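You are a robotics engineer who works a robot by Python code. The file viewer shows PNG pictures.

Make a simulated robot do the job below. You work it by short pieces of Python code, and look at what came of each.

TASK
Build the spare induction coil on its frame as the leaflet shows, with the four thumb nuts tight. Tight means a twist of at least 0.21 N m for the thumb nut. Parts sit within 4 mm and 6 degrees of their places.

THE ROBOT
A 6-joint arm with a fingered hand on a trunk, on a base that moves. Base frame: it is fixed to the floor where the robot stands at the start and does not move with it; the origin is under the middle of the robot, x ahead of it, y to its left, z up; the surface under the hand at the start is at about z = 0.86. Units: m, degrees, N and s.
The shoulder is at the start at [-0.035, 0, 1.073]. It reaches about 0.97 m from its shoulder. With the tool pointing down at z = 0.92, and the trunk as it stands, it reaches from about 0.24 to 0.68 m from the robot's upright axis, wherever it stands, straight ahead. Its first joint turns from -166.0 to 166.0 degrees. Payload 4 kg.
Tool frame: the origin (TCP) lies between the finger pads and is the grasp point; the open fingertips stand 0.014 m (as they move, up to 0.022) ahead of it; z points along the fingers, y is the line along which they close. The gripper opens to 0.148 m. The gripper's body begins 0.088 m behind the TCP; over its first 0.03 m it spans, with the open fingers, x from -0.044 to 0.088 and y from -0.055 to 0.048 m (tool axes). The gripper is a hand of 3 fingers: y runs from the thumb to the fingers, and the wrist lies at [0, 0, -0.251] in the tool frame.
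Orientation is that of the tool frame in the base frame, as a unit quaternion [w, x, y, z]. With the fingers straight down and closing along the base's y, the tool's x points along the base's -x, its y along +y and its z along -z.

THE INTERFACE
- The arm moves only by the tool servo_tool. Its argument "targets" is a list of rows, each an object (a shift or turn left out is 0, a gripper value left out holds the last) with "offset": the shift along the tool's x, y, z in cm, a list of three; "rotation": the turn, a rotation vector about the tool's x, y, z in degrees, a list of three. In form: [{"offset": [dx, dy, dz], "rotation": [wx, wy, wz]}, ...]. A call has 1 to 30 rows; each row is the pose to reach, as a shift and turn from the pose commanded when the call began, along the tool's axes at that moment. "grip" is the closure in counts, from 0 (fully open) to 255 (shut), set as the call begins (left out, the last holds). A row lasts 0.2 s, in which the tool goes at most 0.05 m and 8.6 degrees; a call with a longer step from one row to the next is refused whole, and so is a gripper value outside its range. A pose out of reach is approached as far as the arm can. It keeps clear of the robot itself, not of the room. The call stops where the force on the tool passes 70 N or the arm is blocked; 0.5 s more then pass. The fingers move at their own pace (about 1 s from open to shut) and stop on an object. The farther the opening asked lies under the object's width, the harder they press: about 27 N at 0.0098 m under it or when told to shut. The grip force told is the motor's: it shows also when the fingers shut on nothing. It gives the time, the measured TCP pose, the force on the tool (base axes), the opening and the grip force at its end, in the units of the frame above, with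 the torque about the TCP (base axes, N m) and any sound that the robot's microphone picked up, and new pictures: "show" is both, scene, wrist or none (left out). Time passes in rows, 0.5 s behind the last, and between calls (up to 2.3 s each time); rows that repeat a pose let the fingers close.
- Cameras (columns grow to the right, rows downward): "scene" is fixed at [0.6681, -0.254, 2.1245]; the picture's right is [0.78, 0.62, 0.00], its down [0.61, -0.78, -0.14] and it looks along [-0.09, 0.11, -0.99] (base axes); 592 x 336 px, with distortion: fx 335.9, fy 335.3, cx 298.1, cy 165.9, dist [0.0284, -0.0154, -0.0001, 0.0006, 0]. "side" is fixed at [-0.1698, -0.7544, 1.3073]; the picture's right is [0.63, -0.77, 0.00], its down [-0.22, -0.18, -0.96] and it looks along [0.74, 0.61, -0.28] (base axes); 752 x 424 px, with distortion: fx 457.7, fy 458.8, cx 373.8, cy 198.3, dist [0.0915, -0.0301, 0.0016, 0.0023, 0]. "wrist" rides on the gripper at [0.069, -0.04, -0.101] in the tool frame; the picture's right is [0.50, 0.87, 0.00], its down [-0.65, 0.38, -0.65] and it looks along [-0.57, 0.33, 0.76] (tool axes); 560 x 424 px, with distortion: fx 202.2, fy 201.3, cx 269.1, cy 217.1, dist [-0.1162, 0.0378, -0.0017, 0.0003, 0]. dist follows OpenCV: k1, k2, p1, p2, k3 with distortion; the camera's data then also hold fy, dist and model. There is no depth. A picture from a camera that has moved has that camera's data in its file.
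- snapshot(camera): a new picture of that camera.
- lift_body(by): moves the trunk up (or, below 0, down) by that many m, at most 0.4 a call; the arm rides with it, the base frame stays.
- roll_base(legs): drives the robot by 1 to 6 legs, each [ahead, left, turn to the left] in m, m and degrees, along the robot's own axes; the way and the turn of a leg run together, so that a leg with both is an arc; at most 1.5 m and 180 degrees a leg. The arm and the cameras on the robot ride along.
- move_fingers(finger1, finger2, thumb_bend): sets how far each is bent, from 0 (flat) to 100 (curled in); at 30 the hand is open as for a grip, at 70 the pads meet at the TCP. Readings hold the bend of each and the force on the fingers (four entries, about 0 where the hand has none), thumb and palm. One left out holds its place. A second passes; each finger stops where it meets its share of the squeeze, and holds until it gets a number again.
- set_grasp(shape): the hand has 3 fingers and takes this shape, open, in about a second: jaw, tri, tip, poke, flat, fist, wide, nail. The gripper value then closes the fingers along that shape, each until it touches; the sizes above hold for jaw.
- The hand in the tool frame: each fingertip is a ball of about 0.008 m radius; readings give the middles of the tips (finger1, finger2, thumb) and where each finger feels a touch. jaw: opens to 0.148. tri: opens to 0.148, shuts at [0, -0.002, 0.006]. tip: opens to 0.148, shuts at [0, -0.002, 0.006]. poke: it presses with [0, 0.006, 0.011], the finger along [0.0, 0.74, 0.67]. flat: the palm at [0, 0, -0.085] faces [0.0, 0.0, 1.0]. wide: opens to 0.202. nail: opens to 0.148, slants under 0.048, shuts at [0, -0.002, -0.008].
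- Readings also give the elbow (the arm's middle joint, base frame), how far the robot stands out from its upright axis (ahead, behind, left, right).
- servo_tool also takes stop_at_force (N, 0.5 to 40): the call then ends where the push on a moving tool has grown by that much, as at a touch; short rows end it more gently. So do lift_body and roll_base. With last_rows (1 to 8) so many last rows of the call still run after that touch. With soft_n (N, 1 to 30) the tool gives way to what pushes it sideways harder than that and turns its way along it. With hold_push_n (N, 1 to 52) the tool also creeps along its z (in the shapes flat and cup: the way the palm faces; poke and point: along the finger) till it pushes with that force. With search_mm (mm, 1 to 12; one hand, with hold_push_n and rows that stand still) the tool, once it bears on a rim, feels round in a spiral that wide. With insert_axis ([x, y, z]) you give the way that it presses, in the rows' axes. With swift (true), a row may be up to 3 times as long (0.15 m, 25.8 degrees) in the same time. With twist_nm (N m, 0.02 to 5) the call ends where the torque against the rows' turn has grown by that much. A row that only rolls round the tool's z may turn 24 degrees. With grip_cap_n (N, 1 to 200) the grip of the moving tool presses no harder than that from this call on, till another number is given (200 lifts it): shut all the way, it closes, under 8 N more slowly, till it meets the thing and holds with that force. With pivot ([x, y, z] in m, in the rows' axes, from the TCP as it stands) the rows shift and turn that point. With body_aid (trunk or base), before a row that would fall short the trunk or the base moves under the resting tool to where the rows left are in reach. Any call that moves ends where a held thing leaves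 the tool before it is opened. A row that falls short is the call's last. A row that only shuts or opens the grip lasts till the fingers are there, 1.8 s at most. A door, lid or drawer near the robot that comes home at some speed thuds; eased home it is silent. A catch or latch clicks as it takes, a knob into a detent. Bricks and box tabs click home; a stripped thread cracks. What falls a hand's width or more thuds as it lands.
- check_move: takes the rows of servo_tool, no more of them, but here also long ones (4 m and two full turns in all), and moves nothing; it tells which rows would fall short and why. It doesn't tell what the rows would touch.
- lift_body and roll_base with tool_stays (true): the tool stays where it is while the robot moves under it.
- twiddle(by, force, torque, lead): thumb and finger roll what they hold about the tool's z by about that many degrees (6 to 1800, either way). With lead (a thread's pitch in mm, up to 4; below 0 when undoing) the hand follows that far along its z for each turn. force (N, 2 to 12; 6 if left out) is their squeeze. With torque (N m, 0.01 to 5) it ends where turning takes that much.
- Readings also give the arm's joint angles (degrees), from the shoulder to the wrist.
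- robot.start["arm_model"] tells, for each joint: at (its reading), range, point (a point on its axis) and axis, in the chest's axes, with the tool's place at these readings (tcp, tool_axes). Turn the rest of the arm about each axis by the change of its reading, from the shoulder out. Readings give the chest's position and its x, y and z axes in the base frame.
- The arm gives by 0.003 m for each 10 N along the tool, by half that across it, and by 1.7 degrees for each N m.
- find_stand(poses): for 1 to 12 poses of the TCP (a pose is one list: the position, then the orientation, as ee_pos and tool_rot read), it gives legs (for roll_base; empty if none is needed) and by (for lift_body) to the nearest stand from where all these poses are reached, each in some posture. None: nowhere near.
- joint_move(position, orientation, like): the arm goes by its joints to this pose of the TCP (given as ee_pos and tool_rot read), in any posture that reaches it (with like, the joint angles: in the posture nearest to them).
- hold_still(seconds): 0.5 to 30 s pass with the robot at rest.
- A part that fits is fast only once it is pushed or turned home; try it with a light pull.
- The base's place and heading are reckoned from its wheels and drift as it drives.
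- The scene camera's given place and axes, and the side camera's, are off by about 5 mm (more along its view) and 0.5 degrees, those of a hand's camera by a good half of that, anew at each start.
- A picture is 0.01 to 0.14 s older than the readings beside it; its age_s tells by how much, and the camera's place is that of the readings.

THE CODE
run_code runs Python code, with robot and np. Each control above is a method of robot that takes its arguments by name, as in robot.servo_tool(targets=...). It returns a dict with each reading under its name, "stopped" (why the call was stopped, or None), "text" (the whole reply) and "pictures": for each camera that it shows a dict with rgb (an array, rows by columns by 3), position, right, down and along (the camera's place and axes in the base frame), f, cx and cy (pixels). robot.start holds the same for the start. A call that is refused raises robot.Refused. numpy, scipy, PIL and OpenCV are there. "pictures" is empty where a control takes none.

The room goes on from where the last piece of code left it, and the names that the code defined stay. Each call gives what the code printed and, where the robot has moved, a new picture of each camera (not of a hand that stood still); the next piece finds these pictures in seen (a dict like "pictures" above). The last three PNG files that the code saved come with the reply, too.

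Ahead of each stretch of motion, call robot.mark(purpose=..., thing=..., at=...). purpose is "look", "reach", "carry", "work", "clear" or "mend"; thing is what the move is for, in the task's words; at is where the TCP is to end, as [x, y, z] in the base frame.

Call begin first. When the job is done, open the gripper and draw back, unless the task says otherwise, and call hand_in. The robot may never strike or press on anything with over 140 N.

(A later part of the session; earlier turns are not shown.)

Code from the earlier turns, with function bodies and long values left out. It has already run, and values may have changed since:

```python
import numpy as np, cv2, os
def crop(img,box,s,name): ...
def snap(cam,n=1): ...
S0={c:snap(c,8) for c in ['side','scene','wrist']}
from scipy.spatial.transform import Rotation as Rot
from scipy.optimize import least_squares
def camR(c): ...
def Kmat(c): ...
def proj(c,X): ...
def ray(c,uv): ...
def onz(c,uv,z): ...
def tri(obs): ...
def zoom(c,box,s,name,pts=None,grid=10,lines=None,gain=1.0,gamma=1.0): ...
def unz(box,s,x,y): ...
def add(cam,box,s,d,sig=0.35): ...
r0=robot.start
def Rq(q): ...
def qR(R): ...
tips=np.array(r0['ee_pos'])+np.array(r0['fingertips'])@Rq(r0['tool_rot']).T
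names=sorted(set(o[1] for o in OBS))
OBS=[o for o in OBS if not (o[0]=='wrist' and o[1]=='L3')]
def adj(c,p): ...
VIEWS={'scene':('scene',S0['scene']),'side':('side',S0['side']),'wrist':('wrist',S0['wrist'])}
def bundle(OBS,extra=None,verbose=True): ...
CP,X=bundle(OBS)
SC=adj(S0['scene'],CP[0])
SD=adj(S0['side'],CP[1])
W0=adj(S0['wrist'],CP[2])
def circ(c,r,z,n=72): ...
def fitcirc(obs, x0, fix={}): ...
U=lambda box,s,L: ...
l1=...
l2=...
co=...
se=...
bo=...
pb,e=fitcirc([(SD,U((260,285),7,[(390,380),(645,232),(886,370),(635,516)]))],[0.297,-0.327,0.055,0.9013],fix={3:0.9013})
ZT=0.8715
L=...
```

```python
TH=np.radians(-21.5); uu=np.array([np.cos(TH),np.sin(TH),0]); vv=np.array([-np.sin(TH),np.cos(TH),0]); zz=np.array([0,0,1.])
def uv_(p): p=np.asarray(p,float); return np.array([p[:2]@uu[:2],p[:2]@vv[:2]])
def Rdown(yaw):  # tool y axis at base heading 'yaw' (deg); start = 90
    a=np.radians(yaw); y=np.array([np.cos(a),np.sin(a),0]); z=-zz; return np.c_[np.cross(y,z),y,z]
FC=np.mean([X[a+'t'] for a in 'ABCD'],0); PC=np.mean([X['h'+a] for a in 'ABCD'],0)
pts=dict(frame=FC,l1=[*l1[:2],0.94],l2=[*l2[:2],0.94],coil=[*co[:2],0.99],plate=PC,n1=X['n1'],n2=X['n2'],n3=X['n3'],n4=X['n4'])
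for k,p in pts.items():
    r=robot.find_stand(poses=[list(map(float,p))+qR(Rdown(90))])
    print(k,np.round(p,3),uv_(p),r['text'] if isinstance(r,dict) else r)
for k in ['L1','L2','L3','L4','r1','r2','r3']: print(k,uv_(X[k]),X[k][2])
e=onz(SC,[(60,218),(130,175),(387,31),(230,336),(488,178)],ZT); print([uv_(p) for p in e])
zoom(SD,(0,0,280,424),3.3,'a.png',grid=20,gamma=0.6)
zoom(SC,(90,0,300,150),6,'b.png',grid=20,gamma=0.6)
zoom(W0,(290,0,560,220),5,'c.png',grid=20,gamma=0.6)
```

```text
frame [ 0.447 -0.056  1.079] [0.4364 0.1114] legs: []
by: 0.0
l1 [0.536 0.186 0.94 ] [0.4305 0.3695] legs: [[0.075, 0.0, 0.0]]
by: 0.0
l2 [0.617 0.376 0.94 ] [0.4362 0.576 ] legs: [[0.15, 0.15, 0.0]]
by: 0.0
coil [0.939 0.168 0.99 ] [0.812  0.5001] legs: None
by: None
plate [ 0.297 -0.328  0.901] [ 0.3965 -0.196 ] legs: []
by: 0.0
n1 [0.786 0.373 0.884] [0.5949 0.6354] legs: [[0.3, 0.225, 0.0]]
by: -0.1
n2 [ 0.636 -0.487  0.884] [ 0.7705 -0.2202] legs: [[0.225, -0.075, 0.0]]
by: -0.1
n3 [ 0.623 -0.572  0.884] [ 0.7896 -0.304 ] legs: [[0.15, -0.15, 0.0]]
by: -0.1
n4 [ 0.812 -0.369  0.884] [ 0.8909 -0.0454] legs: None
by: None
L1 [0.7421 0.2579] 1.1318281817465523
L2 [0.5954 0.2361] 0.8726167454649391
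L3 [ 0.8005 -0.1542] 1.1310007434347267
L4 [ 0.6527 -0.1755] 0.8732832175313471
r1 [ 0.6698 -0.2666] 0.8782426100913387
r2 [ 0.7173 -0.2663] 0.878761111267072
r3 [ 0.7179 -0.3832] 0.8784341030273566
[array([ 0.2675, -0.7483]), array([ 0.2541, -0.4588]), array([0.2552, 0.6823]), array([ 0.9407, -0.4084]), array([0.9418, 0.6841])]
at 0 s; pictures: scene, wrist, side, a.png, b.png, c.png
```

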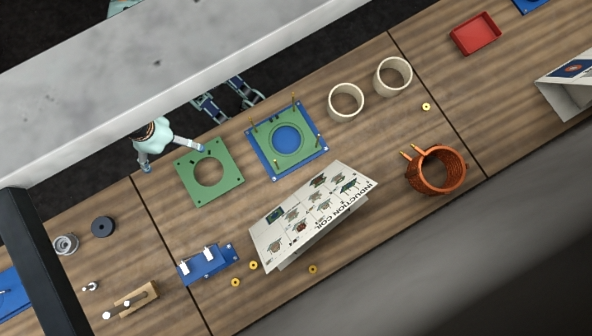

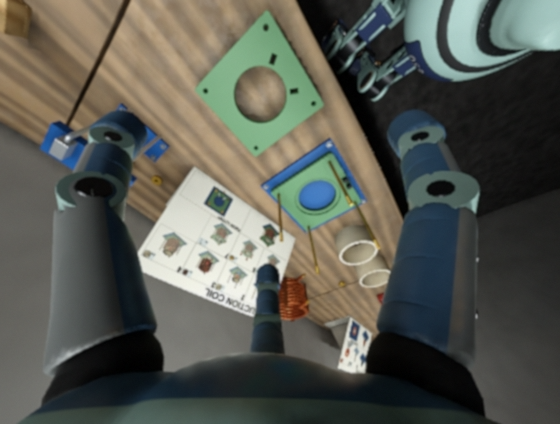

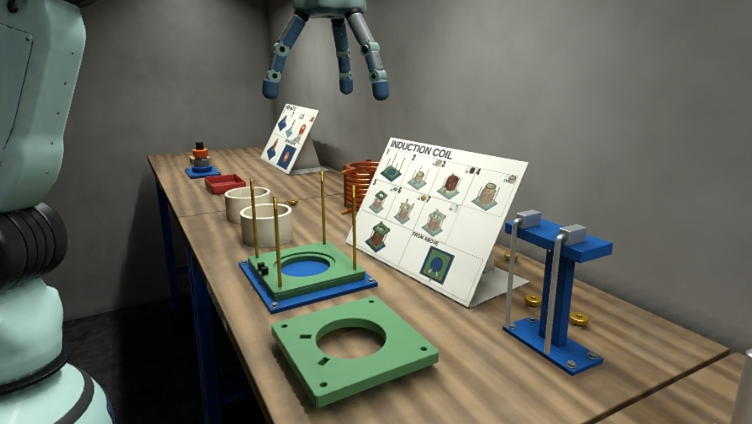

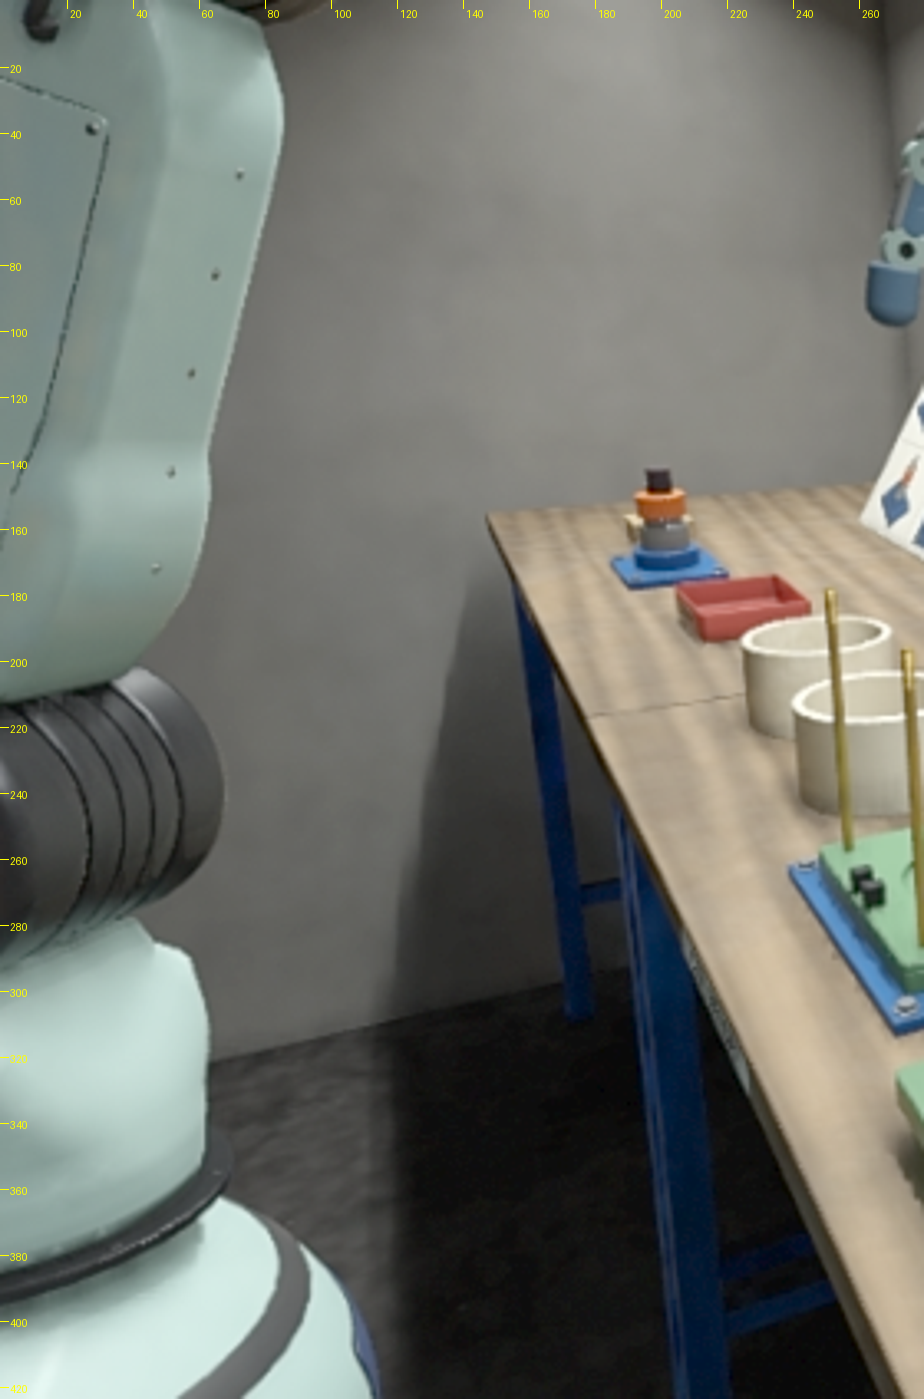

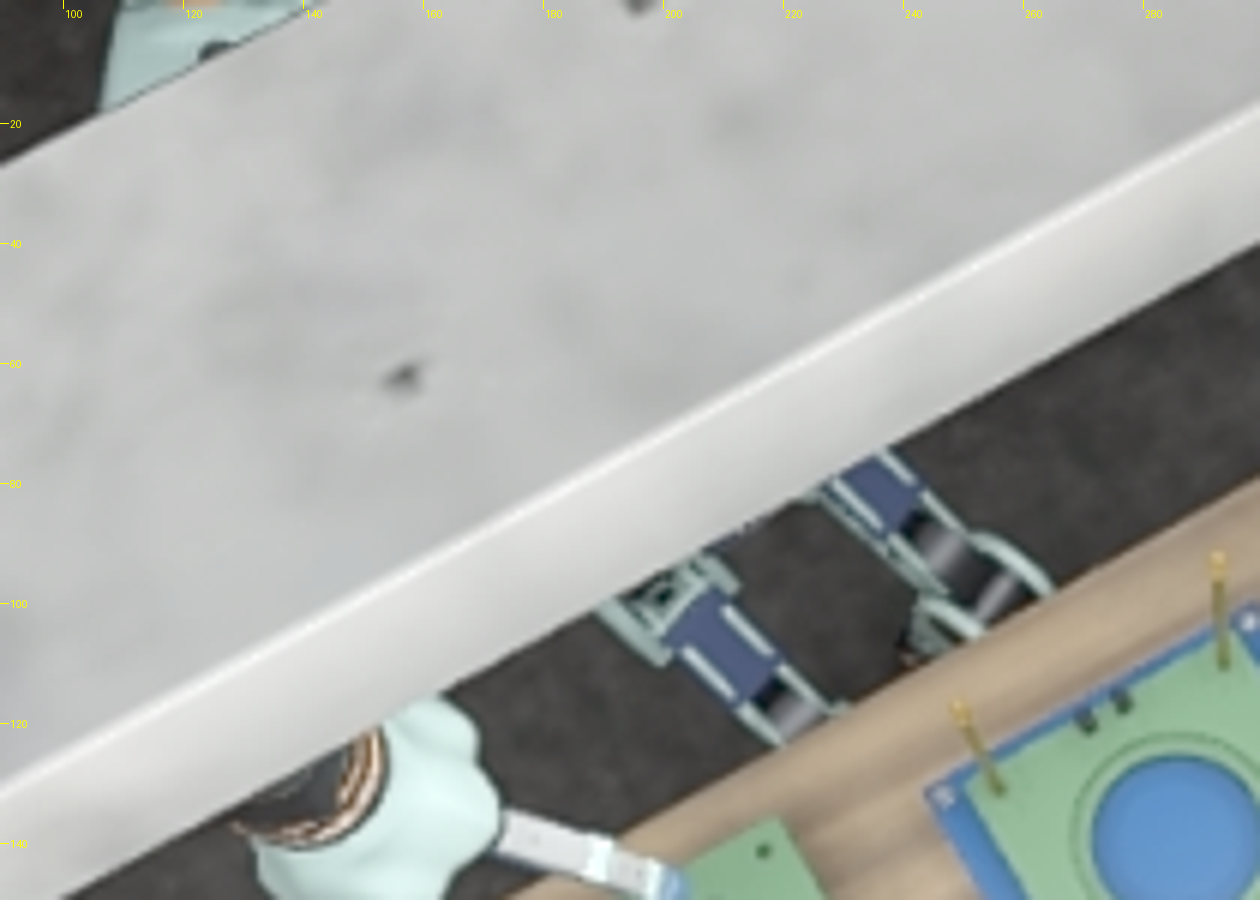

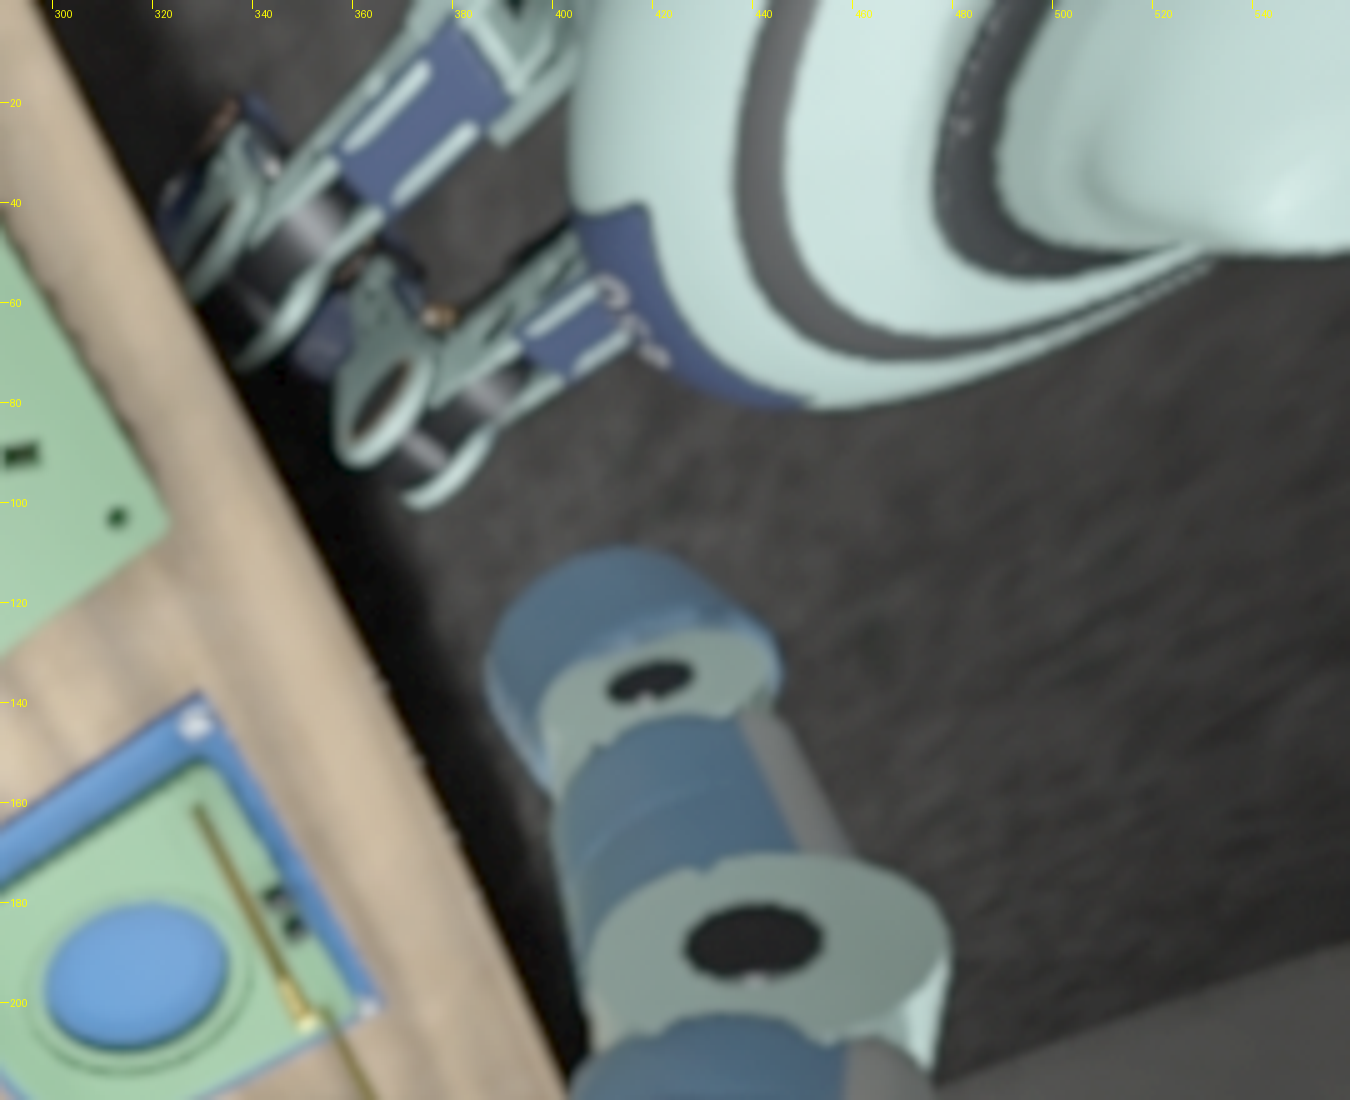

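```python
AM=robot.start['arm_model']
def fk(q,chest=None):
    T=np.eye(4); pts=[]
    for i in range(7):
        ax=np.array(AM['axis'][i]); p=np.array(AM['point'][i])
        pts.append((T@np.r_[p,1])[:3])
        if np.linalg.norm(ax)<0.5: continue
        R=Rot.from_rotvec(ax/np.linalg.norm(ax)*np.radians(q[i]-AM['at'][i])).as_matrix()
        M=np.eye(4); M[:3,:3]=R; M[:3,3]=p-R@p; T=T@M
    p=(T@np.r_[AM['tcp'],1])[:3]; R=T[:3,:3]@np.array(AM['tool_axes']).T
    pts=np.array(pts)
    if chest is not None:
        cp,cR=chest; return cp+cR@p,cR@R,pts@cR.T+cp
    return p,R,pts
def chest_of(r): return np.array(r['chest position']),np.array(r['chest axes']).T
print(fk(r0['joint angles'],chest_of(r0)))
for j in (2,10,20,30,68,100,147):
    q=list(AM['at']); q[3]=j; p,R,pts=fk(q); print(j,np.linalg.norm(pts[5]-pts[1]))
CUR=dict(p=np.array(r0['ee_pos']),R=Rq(r0['tool_rot']))
def row(p,R,p0=None,R0=None):
    p0=CUR['p'] if p0 is None else p0; R0=CUR['R'] if R0 is None else R0
    return {'offset':[float(x) for x in R0.T@(np.asarray(p)-p0)*100],'rotation':[float(x) for x in np.degrees(Rot.from_matrix(R0.T@R).as_rotvec())]}
for x in (0.66,0.70,0.73,0.76,0.79,0.82,0.86):
    for z in (0.884,0.99):
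        r=robot.check_move(targets=[row([x,0,z],Rdown(90))]); print(x,z,r['text'])
# trunk silhouette distance to the first joint's axis
cp_,cR_=chest_of(r0); a0=cp_+cR_@[0.03,0,0]; ad=cR_[:,2]
def sil(c,uv):
    d=ray(c,uv)[0]; n=np.cross(d,ad); n/=np.linalg.norm(n); dist=(a0-c['position'])@n
    t=np.linalg.lstsq(np.c_[d,-ad],a0-c['position'],rcond=None)[0]
    return np.round(c['position']+d*t[0],3),round(abs(dist),3)
for uv in [(112,420),(108,405),(93,385),(69,355),(62,320),(67,240),(62,150),(84,30)]: print(uv,sil(SD,uv))
for uv in [(403,20),(404,45),(415,65),(450,81),(490,72)]: print(uv,sil(W0,uv))
print(tri([(SC,unz((90,0),6,945,548)),(W0,unz((290,0),5,497,385))]),tri([(SC,unz((90,0),6,1050,590)),(W0,unz((290,0),5,415,505))]))
```

```text
(array([ 0.2903, -0.3082,  1.2771]), array([[-1.    ,  0.0002,  0.0003],
       [ 0.0003,  1.    , -0.0011],
       [-0.0003, -0.0011, -1.    ]]), array([[-0.0624, -0.0003,  0.9073],
       [-0.0341, -0.0003,  1.0724],
       [-0.0091, -0.0081,  1.1817],
       [ 0.0717, -0.0562,  1.4293],
       [ 0.1413, -0.131 ,  1.486 ],
       [ 0.2902, -0.308 ,  1.5279],
       [ 0.2902, -0.308 ,  1.4579]]))
2 0.7212616420743593
10 0.7239339456450392
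20 0.722322466982971
30 0.715222389097978
68 0.6396535420142851
100 0.5215333099438478
147 0.27876024323459314
0.66 0.884 every row is in reach
fingertips at the last pose, as now bent (base frame): [[0.589, 0.041, 0.879], [0.731, 0.041, 0.879], [0.66, -0.082, 0.879]]
0.66 0.99 every row is in reach
fingertips at the last pose, as now bent (base frame): [[0.589, 0.041, 0.985], [0.731, 0.041, 0.985], [0.66, -0.082, 0.985]]
0.7 0.884 would fall short: row 1 (row 1: the arm is stretched; short by 0.022 m and 0.0 degrees; the last pose is in reach with the trunk moved by 0.05 m; with body_aid the robot looks for a place from which the rows are in reach)
fingertips at the last pose, as now bent (base frame): [[0.629, 0.041, 0.879], [0.771, 0.041, 0.879], [0.7, -0.082, 0.879]]
0.7 0.99 would fall short: row 1 (row 1: the arm is stretched; short by 0.05 m and 0.0 degrees; no clear posture reaches the last pose from here; it does with the base 0.1 m ahead and 0.0 to the left; it does with the tool turned by [21.0, -21.0, 0.0] degrees about the base axes; with body_aid the robot looks for a place from which the rows are in reach)
fingertips at the last pose, as now bent (base frame): [[0.629, 0.041, 0.985], [0.771, 0.041, 0.985], [0.7, -0.082, 0.985]]
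0.73 0.884 would fall short: row 1 (row 1: the arm is stretched; short by 0.072 m and 0.0 degrees; no clear posture reaches the last pose from here; it does with the base 0.1 m ahead and 0.0 to the left; it does with the tool turned by [0.0, -30.0, 0.0] degrees about the base axes; with body_aid the robot looks for a place from which the rows are in reach)
fingertips at the last pose, as now bent (base frame): [[0.659, 0.041, 0.879], [0.801, 0.041, 0.879], [0.73, -0.082, 0.879]]
0.73 0.99 would fall short: row 1 (row 1: the arm is stretched; short by 0.104 m and 0.0 degrees; no clear posture reaches the last pose from here; it does with the base 0.2 m ahead and 0.0 to the left; it does with the tool turned by [0.0, -30.0, 0.0] degrees about the base axes; with body_aid the robot looks for a place from which the rows are in reach)
fingertips at the last pose, as now bent (base frame): [[0.659, 0.041, 0.985], [0.801, 0.041, 0.985], [0.73, -0.082, 0.985]]
0.76 0.884 would fall short: row 1 (row 1: the arm is stretched; short by 0.123 m and 0.0 degrees; no clear posture reaches the last pose from here; it does with the base 0.2 m ahead and 0.0 to the left; it does with the tool turned by [0.0, -30.0, 0.0] degrees about the base axes; with body_aid the robot looks for a place from which the rows are in reach)
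fingertips at the last pose, as now bent (base frame): [[0.689, 0.041, 0.879], [0.831, 0.041, 0.879], [0.76, -0.082, 0.879]]
0.76 0.99 would fall short: row 1 (row 1: the arm is stretched; short by 0.154 m and 0.0 degrees; no clear posture reaches the last pose from here; it does with the base 0.2 m ahead and 0.0 to the left; with body_aid the robot looks for a place from which the rows are in reach)
fingertips at the last pose, as now bent (base frame): [[0.689, 0.041, 0.985], [0.831, 0.041, 0.985], [0.76, -0.082, 0.985]]
0.79 0.884 would fall short: row 1 (row 1: the arm is stretched; short by 0.171 m and 0.0 degrees; no clear posture reaches the last pose from here; it does with the base 0.2 m ahead and 0.0 to the left; with body_aid the robot looks for a place from which the rows are in reach)
fingertips at the last pose, as now bent (base frame): [[0.719, 0.041, 0.879], [0.861, 0.041, 0.879], [0.79, -0.082, 0.879]]
0.79 0.99 would fall short: row 1 (row 1: the arm is stretched; short by 0.201 m and 0.0 degrees; no clear posture reaches the last pose from here; it does with the base 0.2 m ahead and 0.0 to the left; with body_aid the robot looks for a place from which the rows are in reach)
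fingertips at the last pose, as now bent (base frame): [[0.719, 0.041, 0.985], [0.861, 0.041, 0.985], [0.79, -0.082, 0.985]]
0.82 0.884 would fall short: row 1 (row 1: the arm is stretched; short by 0.218 m and 0.0 degrees; no clear posture reaches the last pose from here; it does with the base 0.2 m ahead and 0.0 to the left; with body_aid the robot looks for a place from which the rows are in reach)
fingertips at the last pose, as now bent (base frame): [[0.749, 0.041, 0.879], [0.891, 0.041, 0.879], [0.82, -0.082, 0.879]]
0.82 0.99 would fall short: row 1 (row 1: the arm is stretched; short by 0.246 m and 0.0 degrees; no clear posture reaches the last pose from here; it does with the base 0.3 m ahead and 0.0 to the left; with body_aid the robot looks for a place from which the rows are in reach)
fingertips at the last pose, as now bent (base frame): [[0.749, 0.041, 0.985], [0.891, 0.041, 0.985], [0.82, -0.082, 0.985]]
0.86 0.884 would fall short: row 1 (row 1: the arm is stretched; short by 0.278 m and 0.0 degrees; no clear posture reaches the last pose from here; it does with the base 0.3 m ahead and 0.0 to the left; with body_aid the robot looks for a place from which the rows are in reach)
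fingertips at the last pose, as now bent (base frame): [[0.789, 0.041, 0.879], [0.931, 0.041, 0.879], [0.86, -0.082, 0.879]]
0.86 0.99 would fall short: row 1 (row 1: the arm is stretched; short by 0.303 m and 0.0 degrees; no clear posture reaches the last pose from here; it does with the base 0.3 m ahead and 0.0 to the left; with body_aid the robot looks for a place from which the rows are in reach)
fingertips at the last pose, as now bent (base frame): [[0.789, 0.041, 0.985], [0.931, 0.041, 0.985], [0.86, -0.082, 0.985]]
(112, 420) (array([ 0.045, -0.056,  0.777]), np.float64(0.139))
(108, 405) (array([ 0.044, -0.052,  0.803]), np.float64(0.133))
(93, 385) (array([ 0.032, -0.041,  0.84 ]), np.float64(0.112))
(69, 355) (array([ 0.014, -0.027,  0.896]), np.float64(0.081))
(62, 320) (array([ 0.014, -0.023,  0.951]), np.float64(0.072))
(67, 240) (array([ 0.037, -0.024,  1.068]), np.float64(0.075))
(62, 150) (array([ 0.053, -0.022,  1.194]), np.float64(0.068))
(84, 30) (array([ 0.102, -0.032,  1.35 ]), np.float64(0.093))
(403, 20) (array([-0.104,  0.018,  0.41 ]), np.float64(0.047))
(404, 45) (array([-0.028,  0.026,  0.534]), np.float64(0.101))
(415, 65) (array([0.029, 0.025, 0.687]), np.float64(0.129))
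(450, 81) (array([0.054, 0.025, 0.862]), np.float64(0.125))
(490, 72) (array([0.034, 0.026, 0.931]), np.float64(0.095))
(array([0.0433, 0.0954, 0.4449]), [array([-0.23, -0.66]), array([-0.99,  0.37])]) (array([0.1334, 0.1262, 0.4097]), [array([0.09, 0.39]), array([ 0.51, -0.11])])
at 0 s; pictures: scene, wrist, side
```

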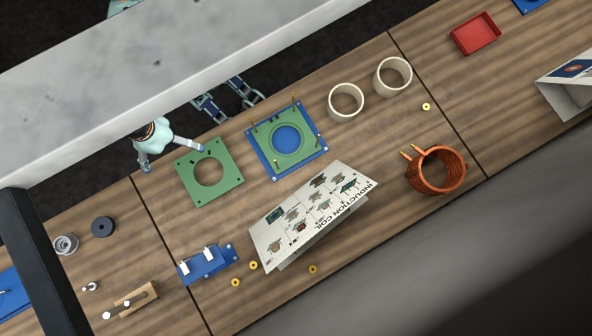

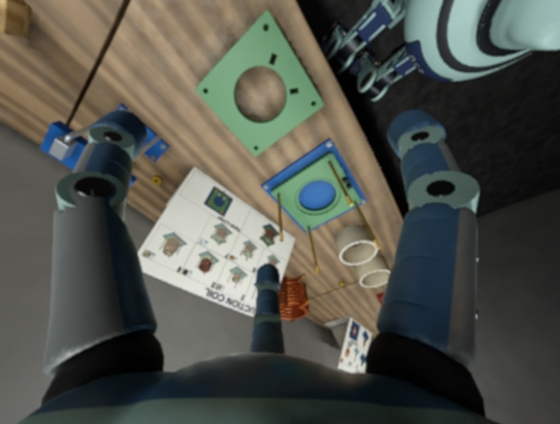

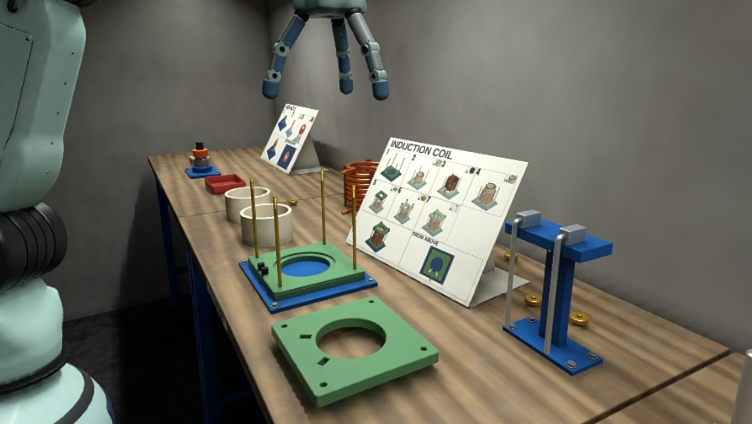

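```python
W0a=snap('wrist',24); SDa=snap('side',24); SCa=snap('scene',24)
def enh(c,g=0.45): return np.clip(255*(c['f64']/255)**g,0,255).astype(np.uint8)
g=[]
for x in np.arange(-0.3,0.41,0.1): g.append(np.array([[x,y,0] for y in np.linspace(-0.4,0.4,9)]))
for y in np.arange(-0.4,0.41,0.1): g.append(np.array([[x,y,0] for x in np.linspace(-0.3,0.4,9)]))
zoom(enh(W0a),(270,0,560,220),5,'a.png',grid=20,lines=[proj(W0,l) for l in g])
zoom(enh(SCa),(90,0,330,160),6,'b.png',grid=20,lines=[proj(SC,l) for l in g])
zoom(enh(SDa),(100,180,300,424),5,'c.png',grid=20)
```

```text
at 0 s; pictures: a.png, b.png, c.png
```

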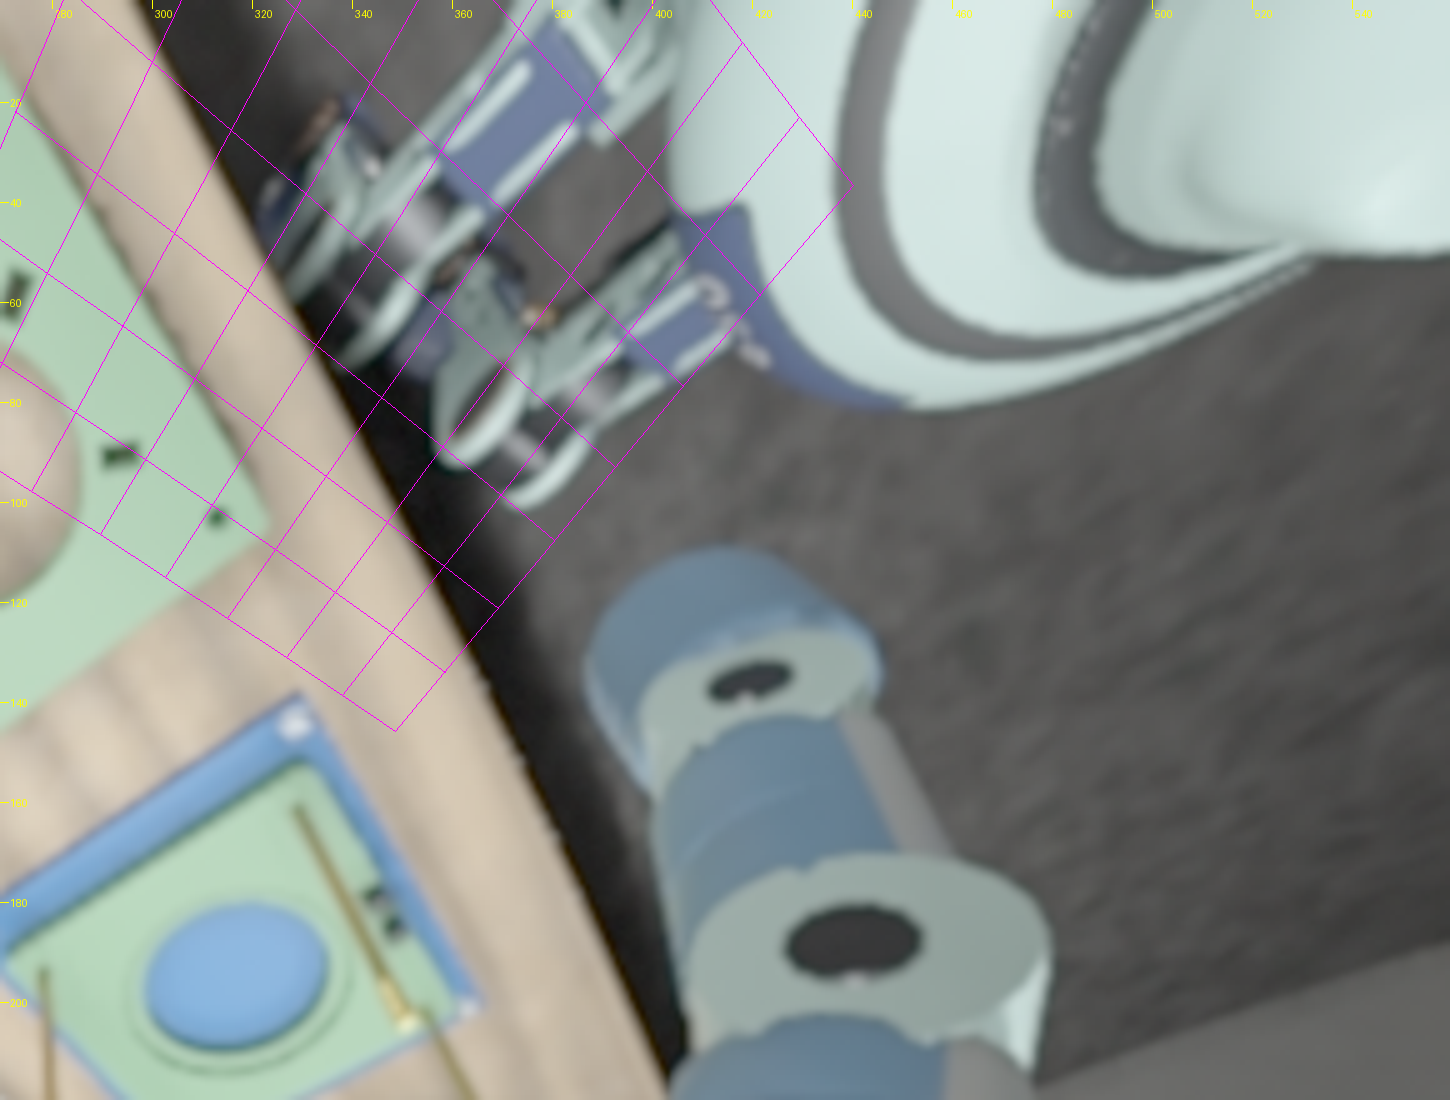

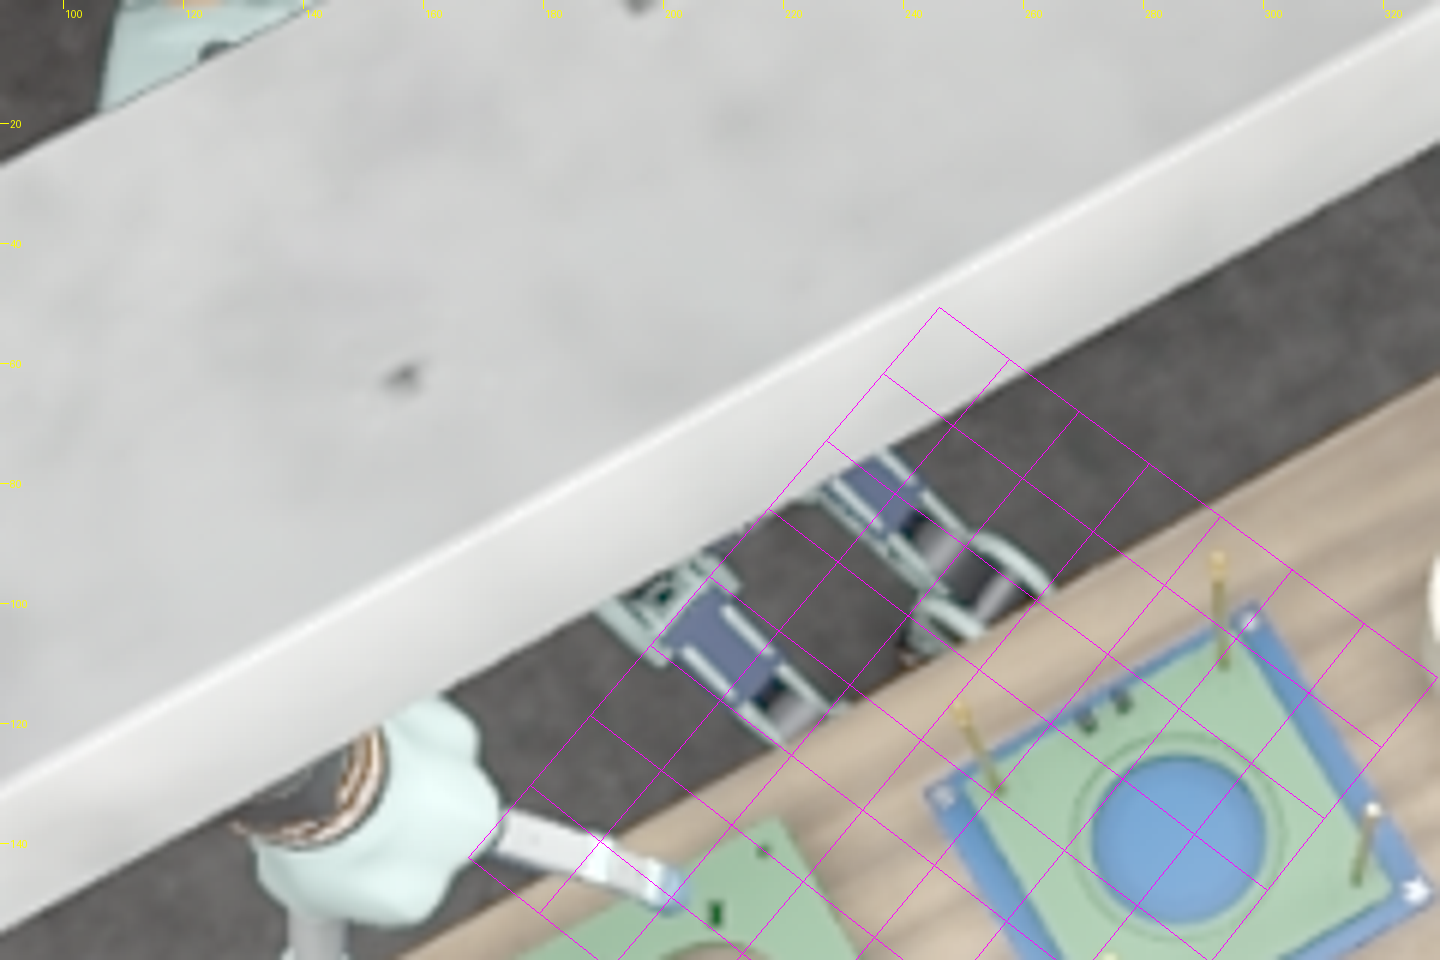

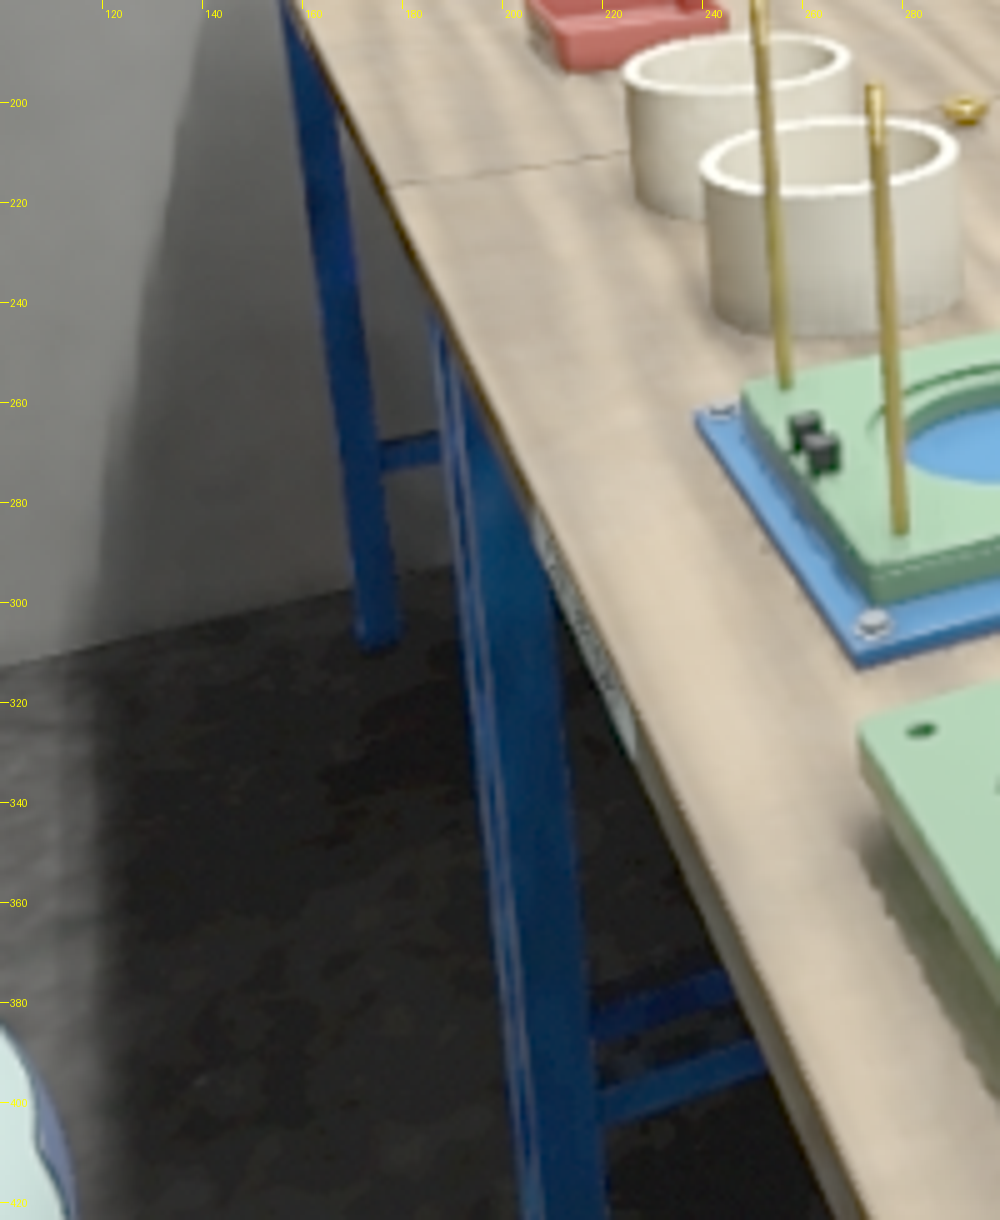

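```python
def onu(c,uv,u):
    d=ray(c,uv)[0]; t=(u-c['position']@uu)/(d@uu); p=c['position']+d*t; return np.r_[uv_(p),p[2]]
for u in (0.28,0.30): print(u,[onu(SD,p,u) for p in [(190,290),(194,290),(207,424),(203,424)]])
from scipy.spatial.transform import Slerp
LAST=dict(r=robot.start); LOG=[]
def upd(r,show=True):
    LAST['r']=r; CUR['p']=np.array(r['ee_pos']); CUR['R']=Rq(r['tool_rot']); LOG.append({k:v for k,v in r.items() if k!='pictures'})
    if show:
        R=CUR['R']; yaw=np.degrees(np.arctan2(R[1,1],R[0,1]))
        print('t',r['time'],'p',r['ee_pos'],'yaw %.2f'%yaw,'z-axis',np.round(R[:,2],4),'F',r['ft_force'],'T',r['torque'],'w',r['width'],'gf',r['finger_force'],'stop',r['stopped'])
        print('   q',r['joint angles'],'bend',r['bend'],'ff',r['finger forces'])
        known=('time','ee_pos','tool_rot','ft_force','torque','width','finger_force','shape','bend','finger forces','fingertips','joint angles','elbow','trunk travel','robot x, y','stands out','chest ')
        for l in r['text'].split('\n'):
            if l.strip() and not l.startswith(known): print('   >>',l)
    return r
def path(wps,step=0.045,rstep=7.5,blend=0.06,ease=True,p0=None,R0=None):
    P=[CUR['p'] if p0 is None else p0]+[np.asarray(w[0],float) for w in wps]
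    Rs=[CUR['R'] if R0 is None else R0]+[w[1] for w in wps]
    n=len(P)-1; Ls=[np.linalg.norm(P[i+1]-P[i]) for i in range(n)]
    sl=Slerp(np.arange(n+1),Rot.from_matrix(Rs))
    lin=lambda t:np.array([np.interp(t,np.arange(n+1),[p[k] for p in P]) for k in range(3)]).T
    ts=np.linspace(0,n,400*n+1); Q=lin(ts)
    for i in range(1,n):
        if Ls[i-1]<1e-4 or Ls[i]<1e-4: continue
        a=min(blend/Ls[i-1],0.5); b=min(blend/Ls[i],0.5)
        m=(ts>=i-a)&(ts<=i+b); s=np.where(ts[m]<i,0.5*(ts[m]-(i-a))/a,0.5+0.5*(ts[m]-i)/b)[:,None]
        Q[m]=(1-s)**2*lin(i-a)+2*s*(1-s)*P[i]+s**2*lin(i+b)
    RR=sl(ts); dr=np.degrees((RR[:-1].inv()*RR[1:]).magnitude())
    c=np.r_[0,np.cumsum(np.maximum(np.maximum(np.linalg.norm(np.diff(Q,axis=0),axis=1)/step,dr/rstep),1e-9))]
    tot=c[-1]
    if ease and tot>1.5:
        N=int(np.ceil(tot+1.2)); w=np.ones(N); w[0]=0.55; w[-1]=0.35
        if N>3: w[-2]=0.8
        while tot/w.sum()>1.0: w=np.insert(w,1,1.0)
    else: w=np.ones(max(1,int(np.ceil(tot-1e-6))))
    tt=np.interp(np.cumsum(w)/w.sum()*tot,c,ts)
    return [(np.array([np.interp(t,ts,Q[:,k]) for k in range(3)]),sl(min(t,n)).as_matrix()) for t in tt]
def go(wps,step=0.045,rstep=7.5,blend=0.06,ease=True,hold=0,check=False,**kw):
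    ps=path(wps,step,rstep,blend,ease); ps+= [ps[-1]]*hold
    rows=[row(p,R) for p,R in ps]
    if check: print(len(rows),robot.check_move(targets=rows[:30])['text']); return ps
    assert len(rows)<=30,len(rows)
    return upd(robot.servo_tool(targets=rows,**kw))
def mark(purpose,thing,at): robot.mark(purpose=purpose,thing=thing,at=[round(float(x),4) for x in at])
WV={}
def wview(name,n=6):
    c=snap('wrist',n); c['ee']=CUR['p'].copy(); c['R']=CUR['R'].copy(); WV[name]=c; VIEWS[name]=('wrist',c); return c
def wc(name): return adj(WV[name],CP[2])
go([([0.43,-0.07,1.19],Rdown(55)),([l1[0],l1[1],1.12],Rdown(38.5)),([l1[0],l1[1],0.93],Rdown(38.5))],check=True)
mark('reach','first liner',[l1[0],l1[1],0.93])
go([([0.43,-0.07,1.19],Rdown(55))])
c=wview('w1'); zoom(c,(0,0,560,424),2.6,'a.png',grid=20)
```

```text
0.28 [array([0.28  , 0.8735, 0.5345]), array([0.28  , 0.7517, 0.5886]), array([0.28  , 0.7663, 0.0521]), array([ 0.28  ,  0.9017, -0.052 ])]
0.3 [array([0.3   , 1.0759, 0.4392]), array([0.3   , 0.9392, 0.5   ]), array([ 0.3   ,  0.9556, -0.1027]), array([ 0.3   ,  1.1077, -0.2196])]
18 every row is in reach
fingertips at the last pose, as now bent (base frame): [[0.524, 0.267, 0.925], [0.612, 0.156, 0.925], [0.472, 0.135, 0.925]]
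t 2.0 p [0.4286, -0.0685, 1.1923] yaw 55.09 z-axis [-0.0025 -0.0013 -1.    ] F [0.6, -0.3, -0.6] T [-0.02, 0.03, 0.01] w 0.148 gf 0.1 stop None
   q [9.9, 3.6, 0.0, 80.8, 1.4, 86.1, -65.0] bend [30.0, 30.0, 30.0] ff [0.0, 0.0, 0.0, 0.0, 0.0, 0.0]
   >> joints allow a turn about the tool's z of: [230.0, -100.0]
at 2 s; pictures: scene, wrist, side, a.png
```

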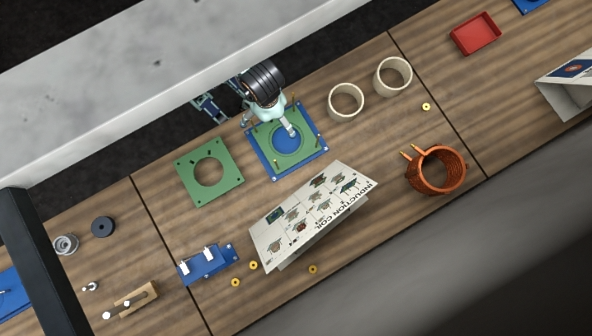

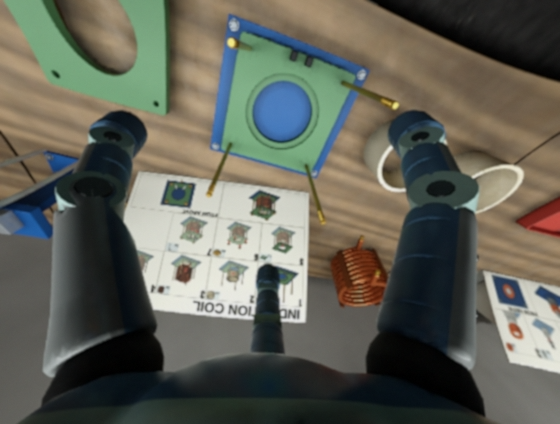

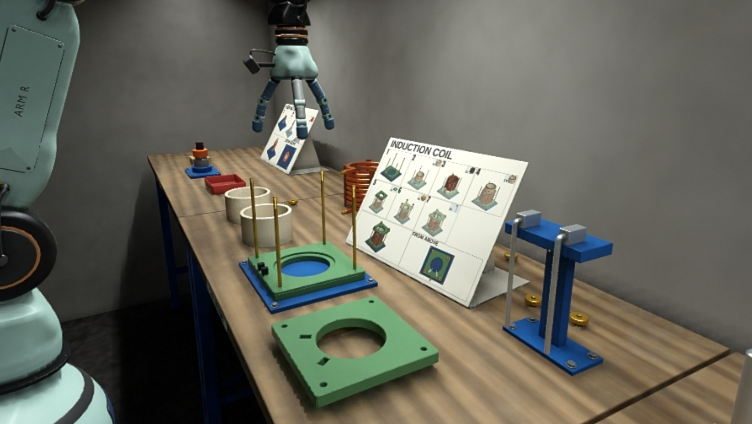

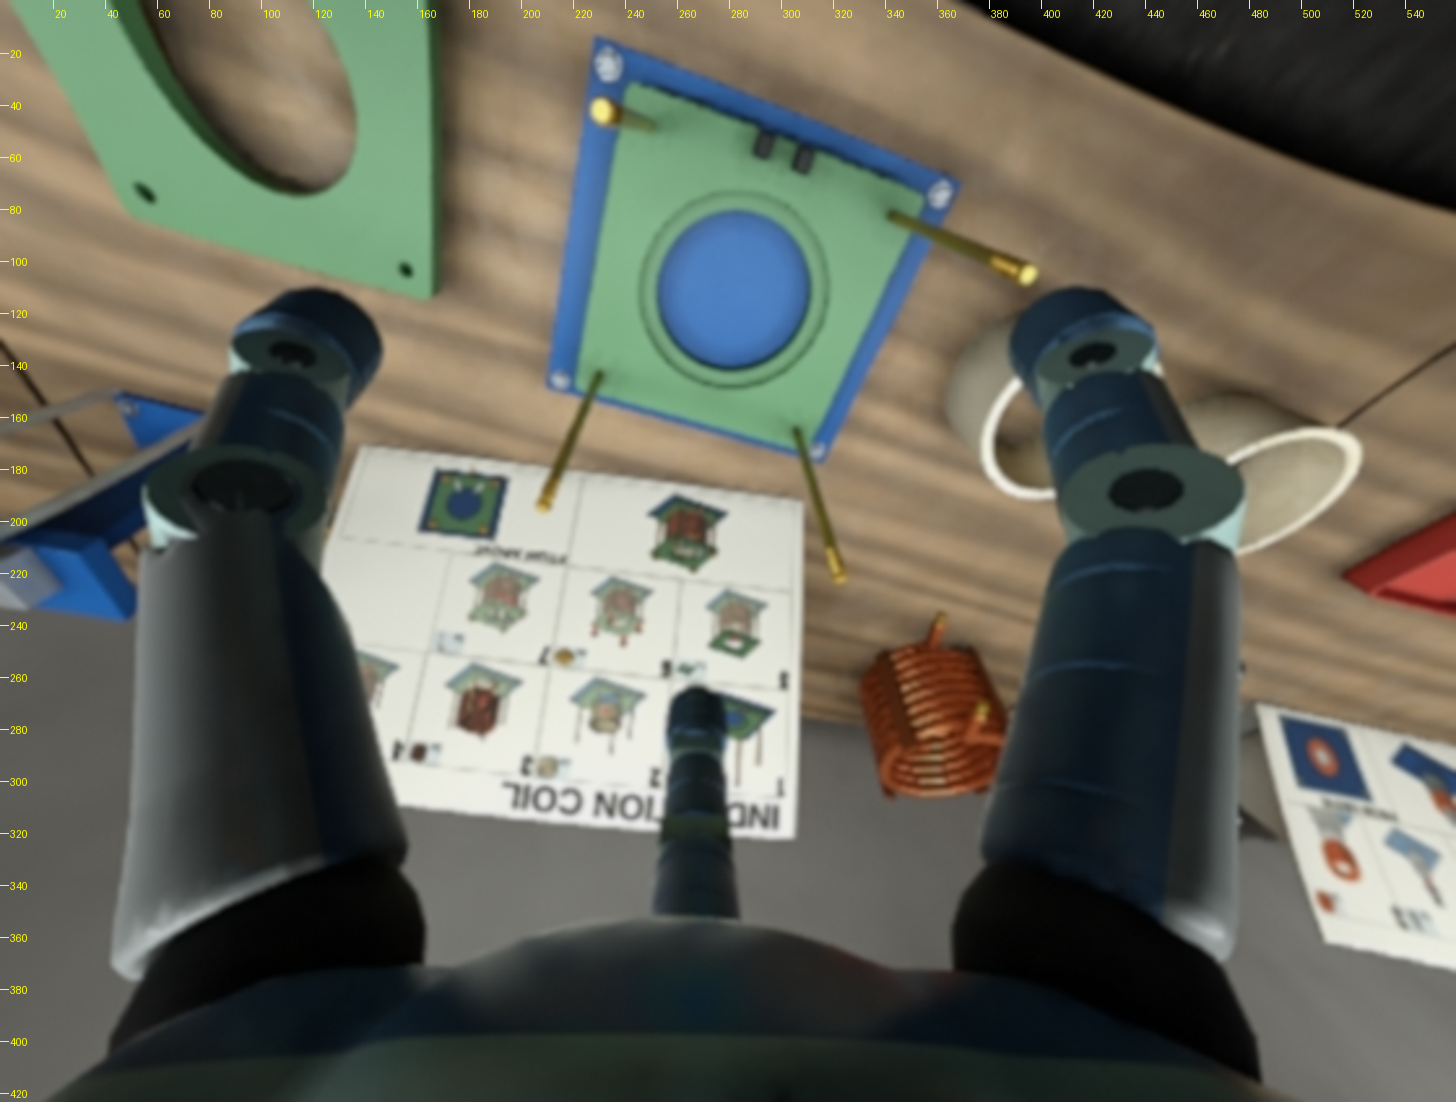

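```python
c=wc('w1'); print(WV['w1']['position'],CUR['p']+CUR['R']@[0.069,-0.04,-0.101])
zoom(c,(200,5,410,230),6,'a.png',pts=proj(c,[X[k] for k in ['Af','At','Bf','Bt','Cf','Ct','Df','Dt','bA','bB','bD','L2']]))
s=snap('side',6); s2=adj(s,CP[1])
pp=[CUR['p']+CUR['R']@np.array(t) for t in list(LAST['r']['fingertips'])+[[0.069,-0.04,-0.101],[0,0,-0.088],[0,0,-0.251],[0,0,-0.181],[0.088,-0.051,-0.1],[0.105,-0.061,-0.11]]]
zoom(s2,(225,0,345,150),8,'b.png',pts=proj(s2,pp))
zoom(c,(30,55,180,125),8,'c.png',pts=proj(c,[X['hC'],X['hD']]))
print(LAST['r']['text'])
```

```text
[ 0.3502 -0.0626  1.2929] [ 0.3494 -0.0617  1.2935]
time: 2.0
ee_pos: [0.4286, -0.0685, 1.1923]
tool_rot: [-0.001, 0.3, 0.954, -0.001]
ft_force: [0.6, -0.3, -0.6]
torque: [-0.02, 0.03, 0.01]
width: 0.148
finger_force: 0.1
shape: jaw
bend: [30.0, 30.0, 30.0]
finger forces: [0.0, 0.0, 0.0, 0.0, 0.0, 0.0]
fingertips: [[0.0712, 0.041, 0.0064], [-0.0709, 0.0414, 0.0066], [0.0002, -0.0824, 0.0059]]
joint angles: [9.9, 3.6, 0.0, 80.8, 1.4, 86.1, -65.0]
elbow: [0.0902, -0.0121, 1.4256]
joints allow a turn about the tool's z of: [230.0, -100.0]
trunk travel left (down, up): [-0.225, 0.092]
robot x, y, heading: [-0.0032, -0.001, 0.1]
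stands out: [0.52, 0.302, 0.357, 0.26]
chest position: [-0.0637, -0.0003, 1.0775]
chest axes: [[0.9857, 0.0, -0.1686], [0.0, 1.0, 0.0], [0.1686, 0.0, 0.9857]]
at 2 s; pictures: a.png, b.png, c.png
```

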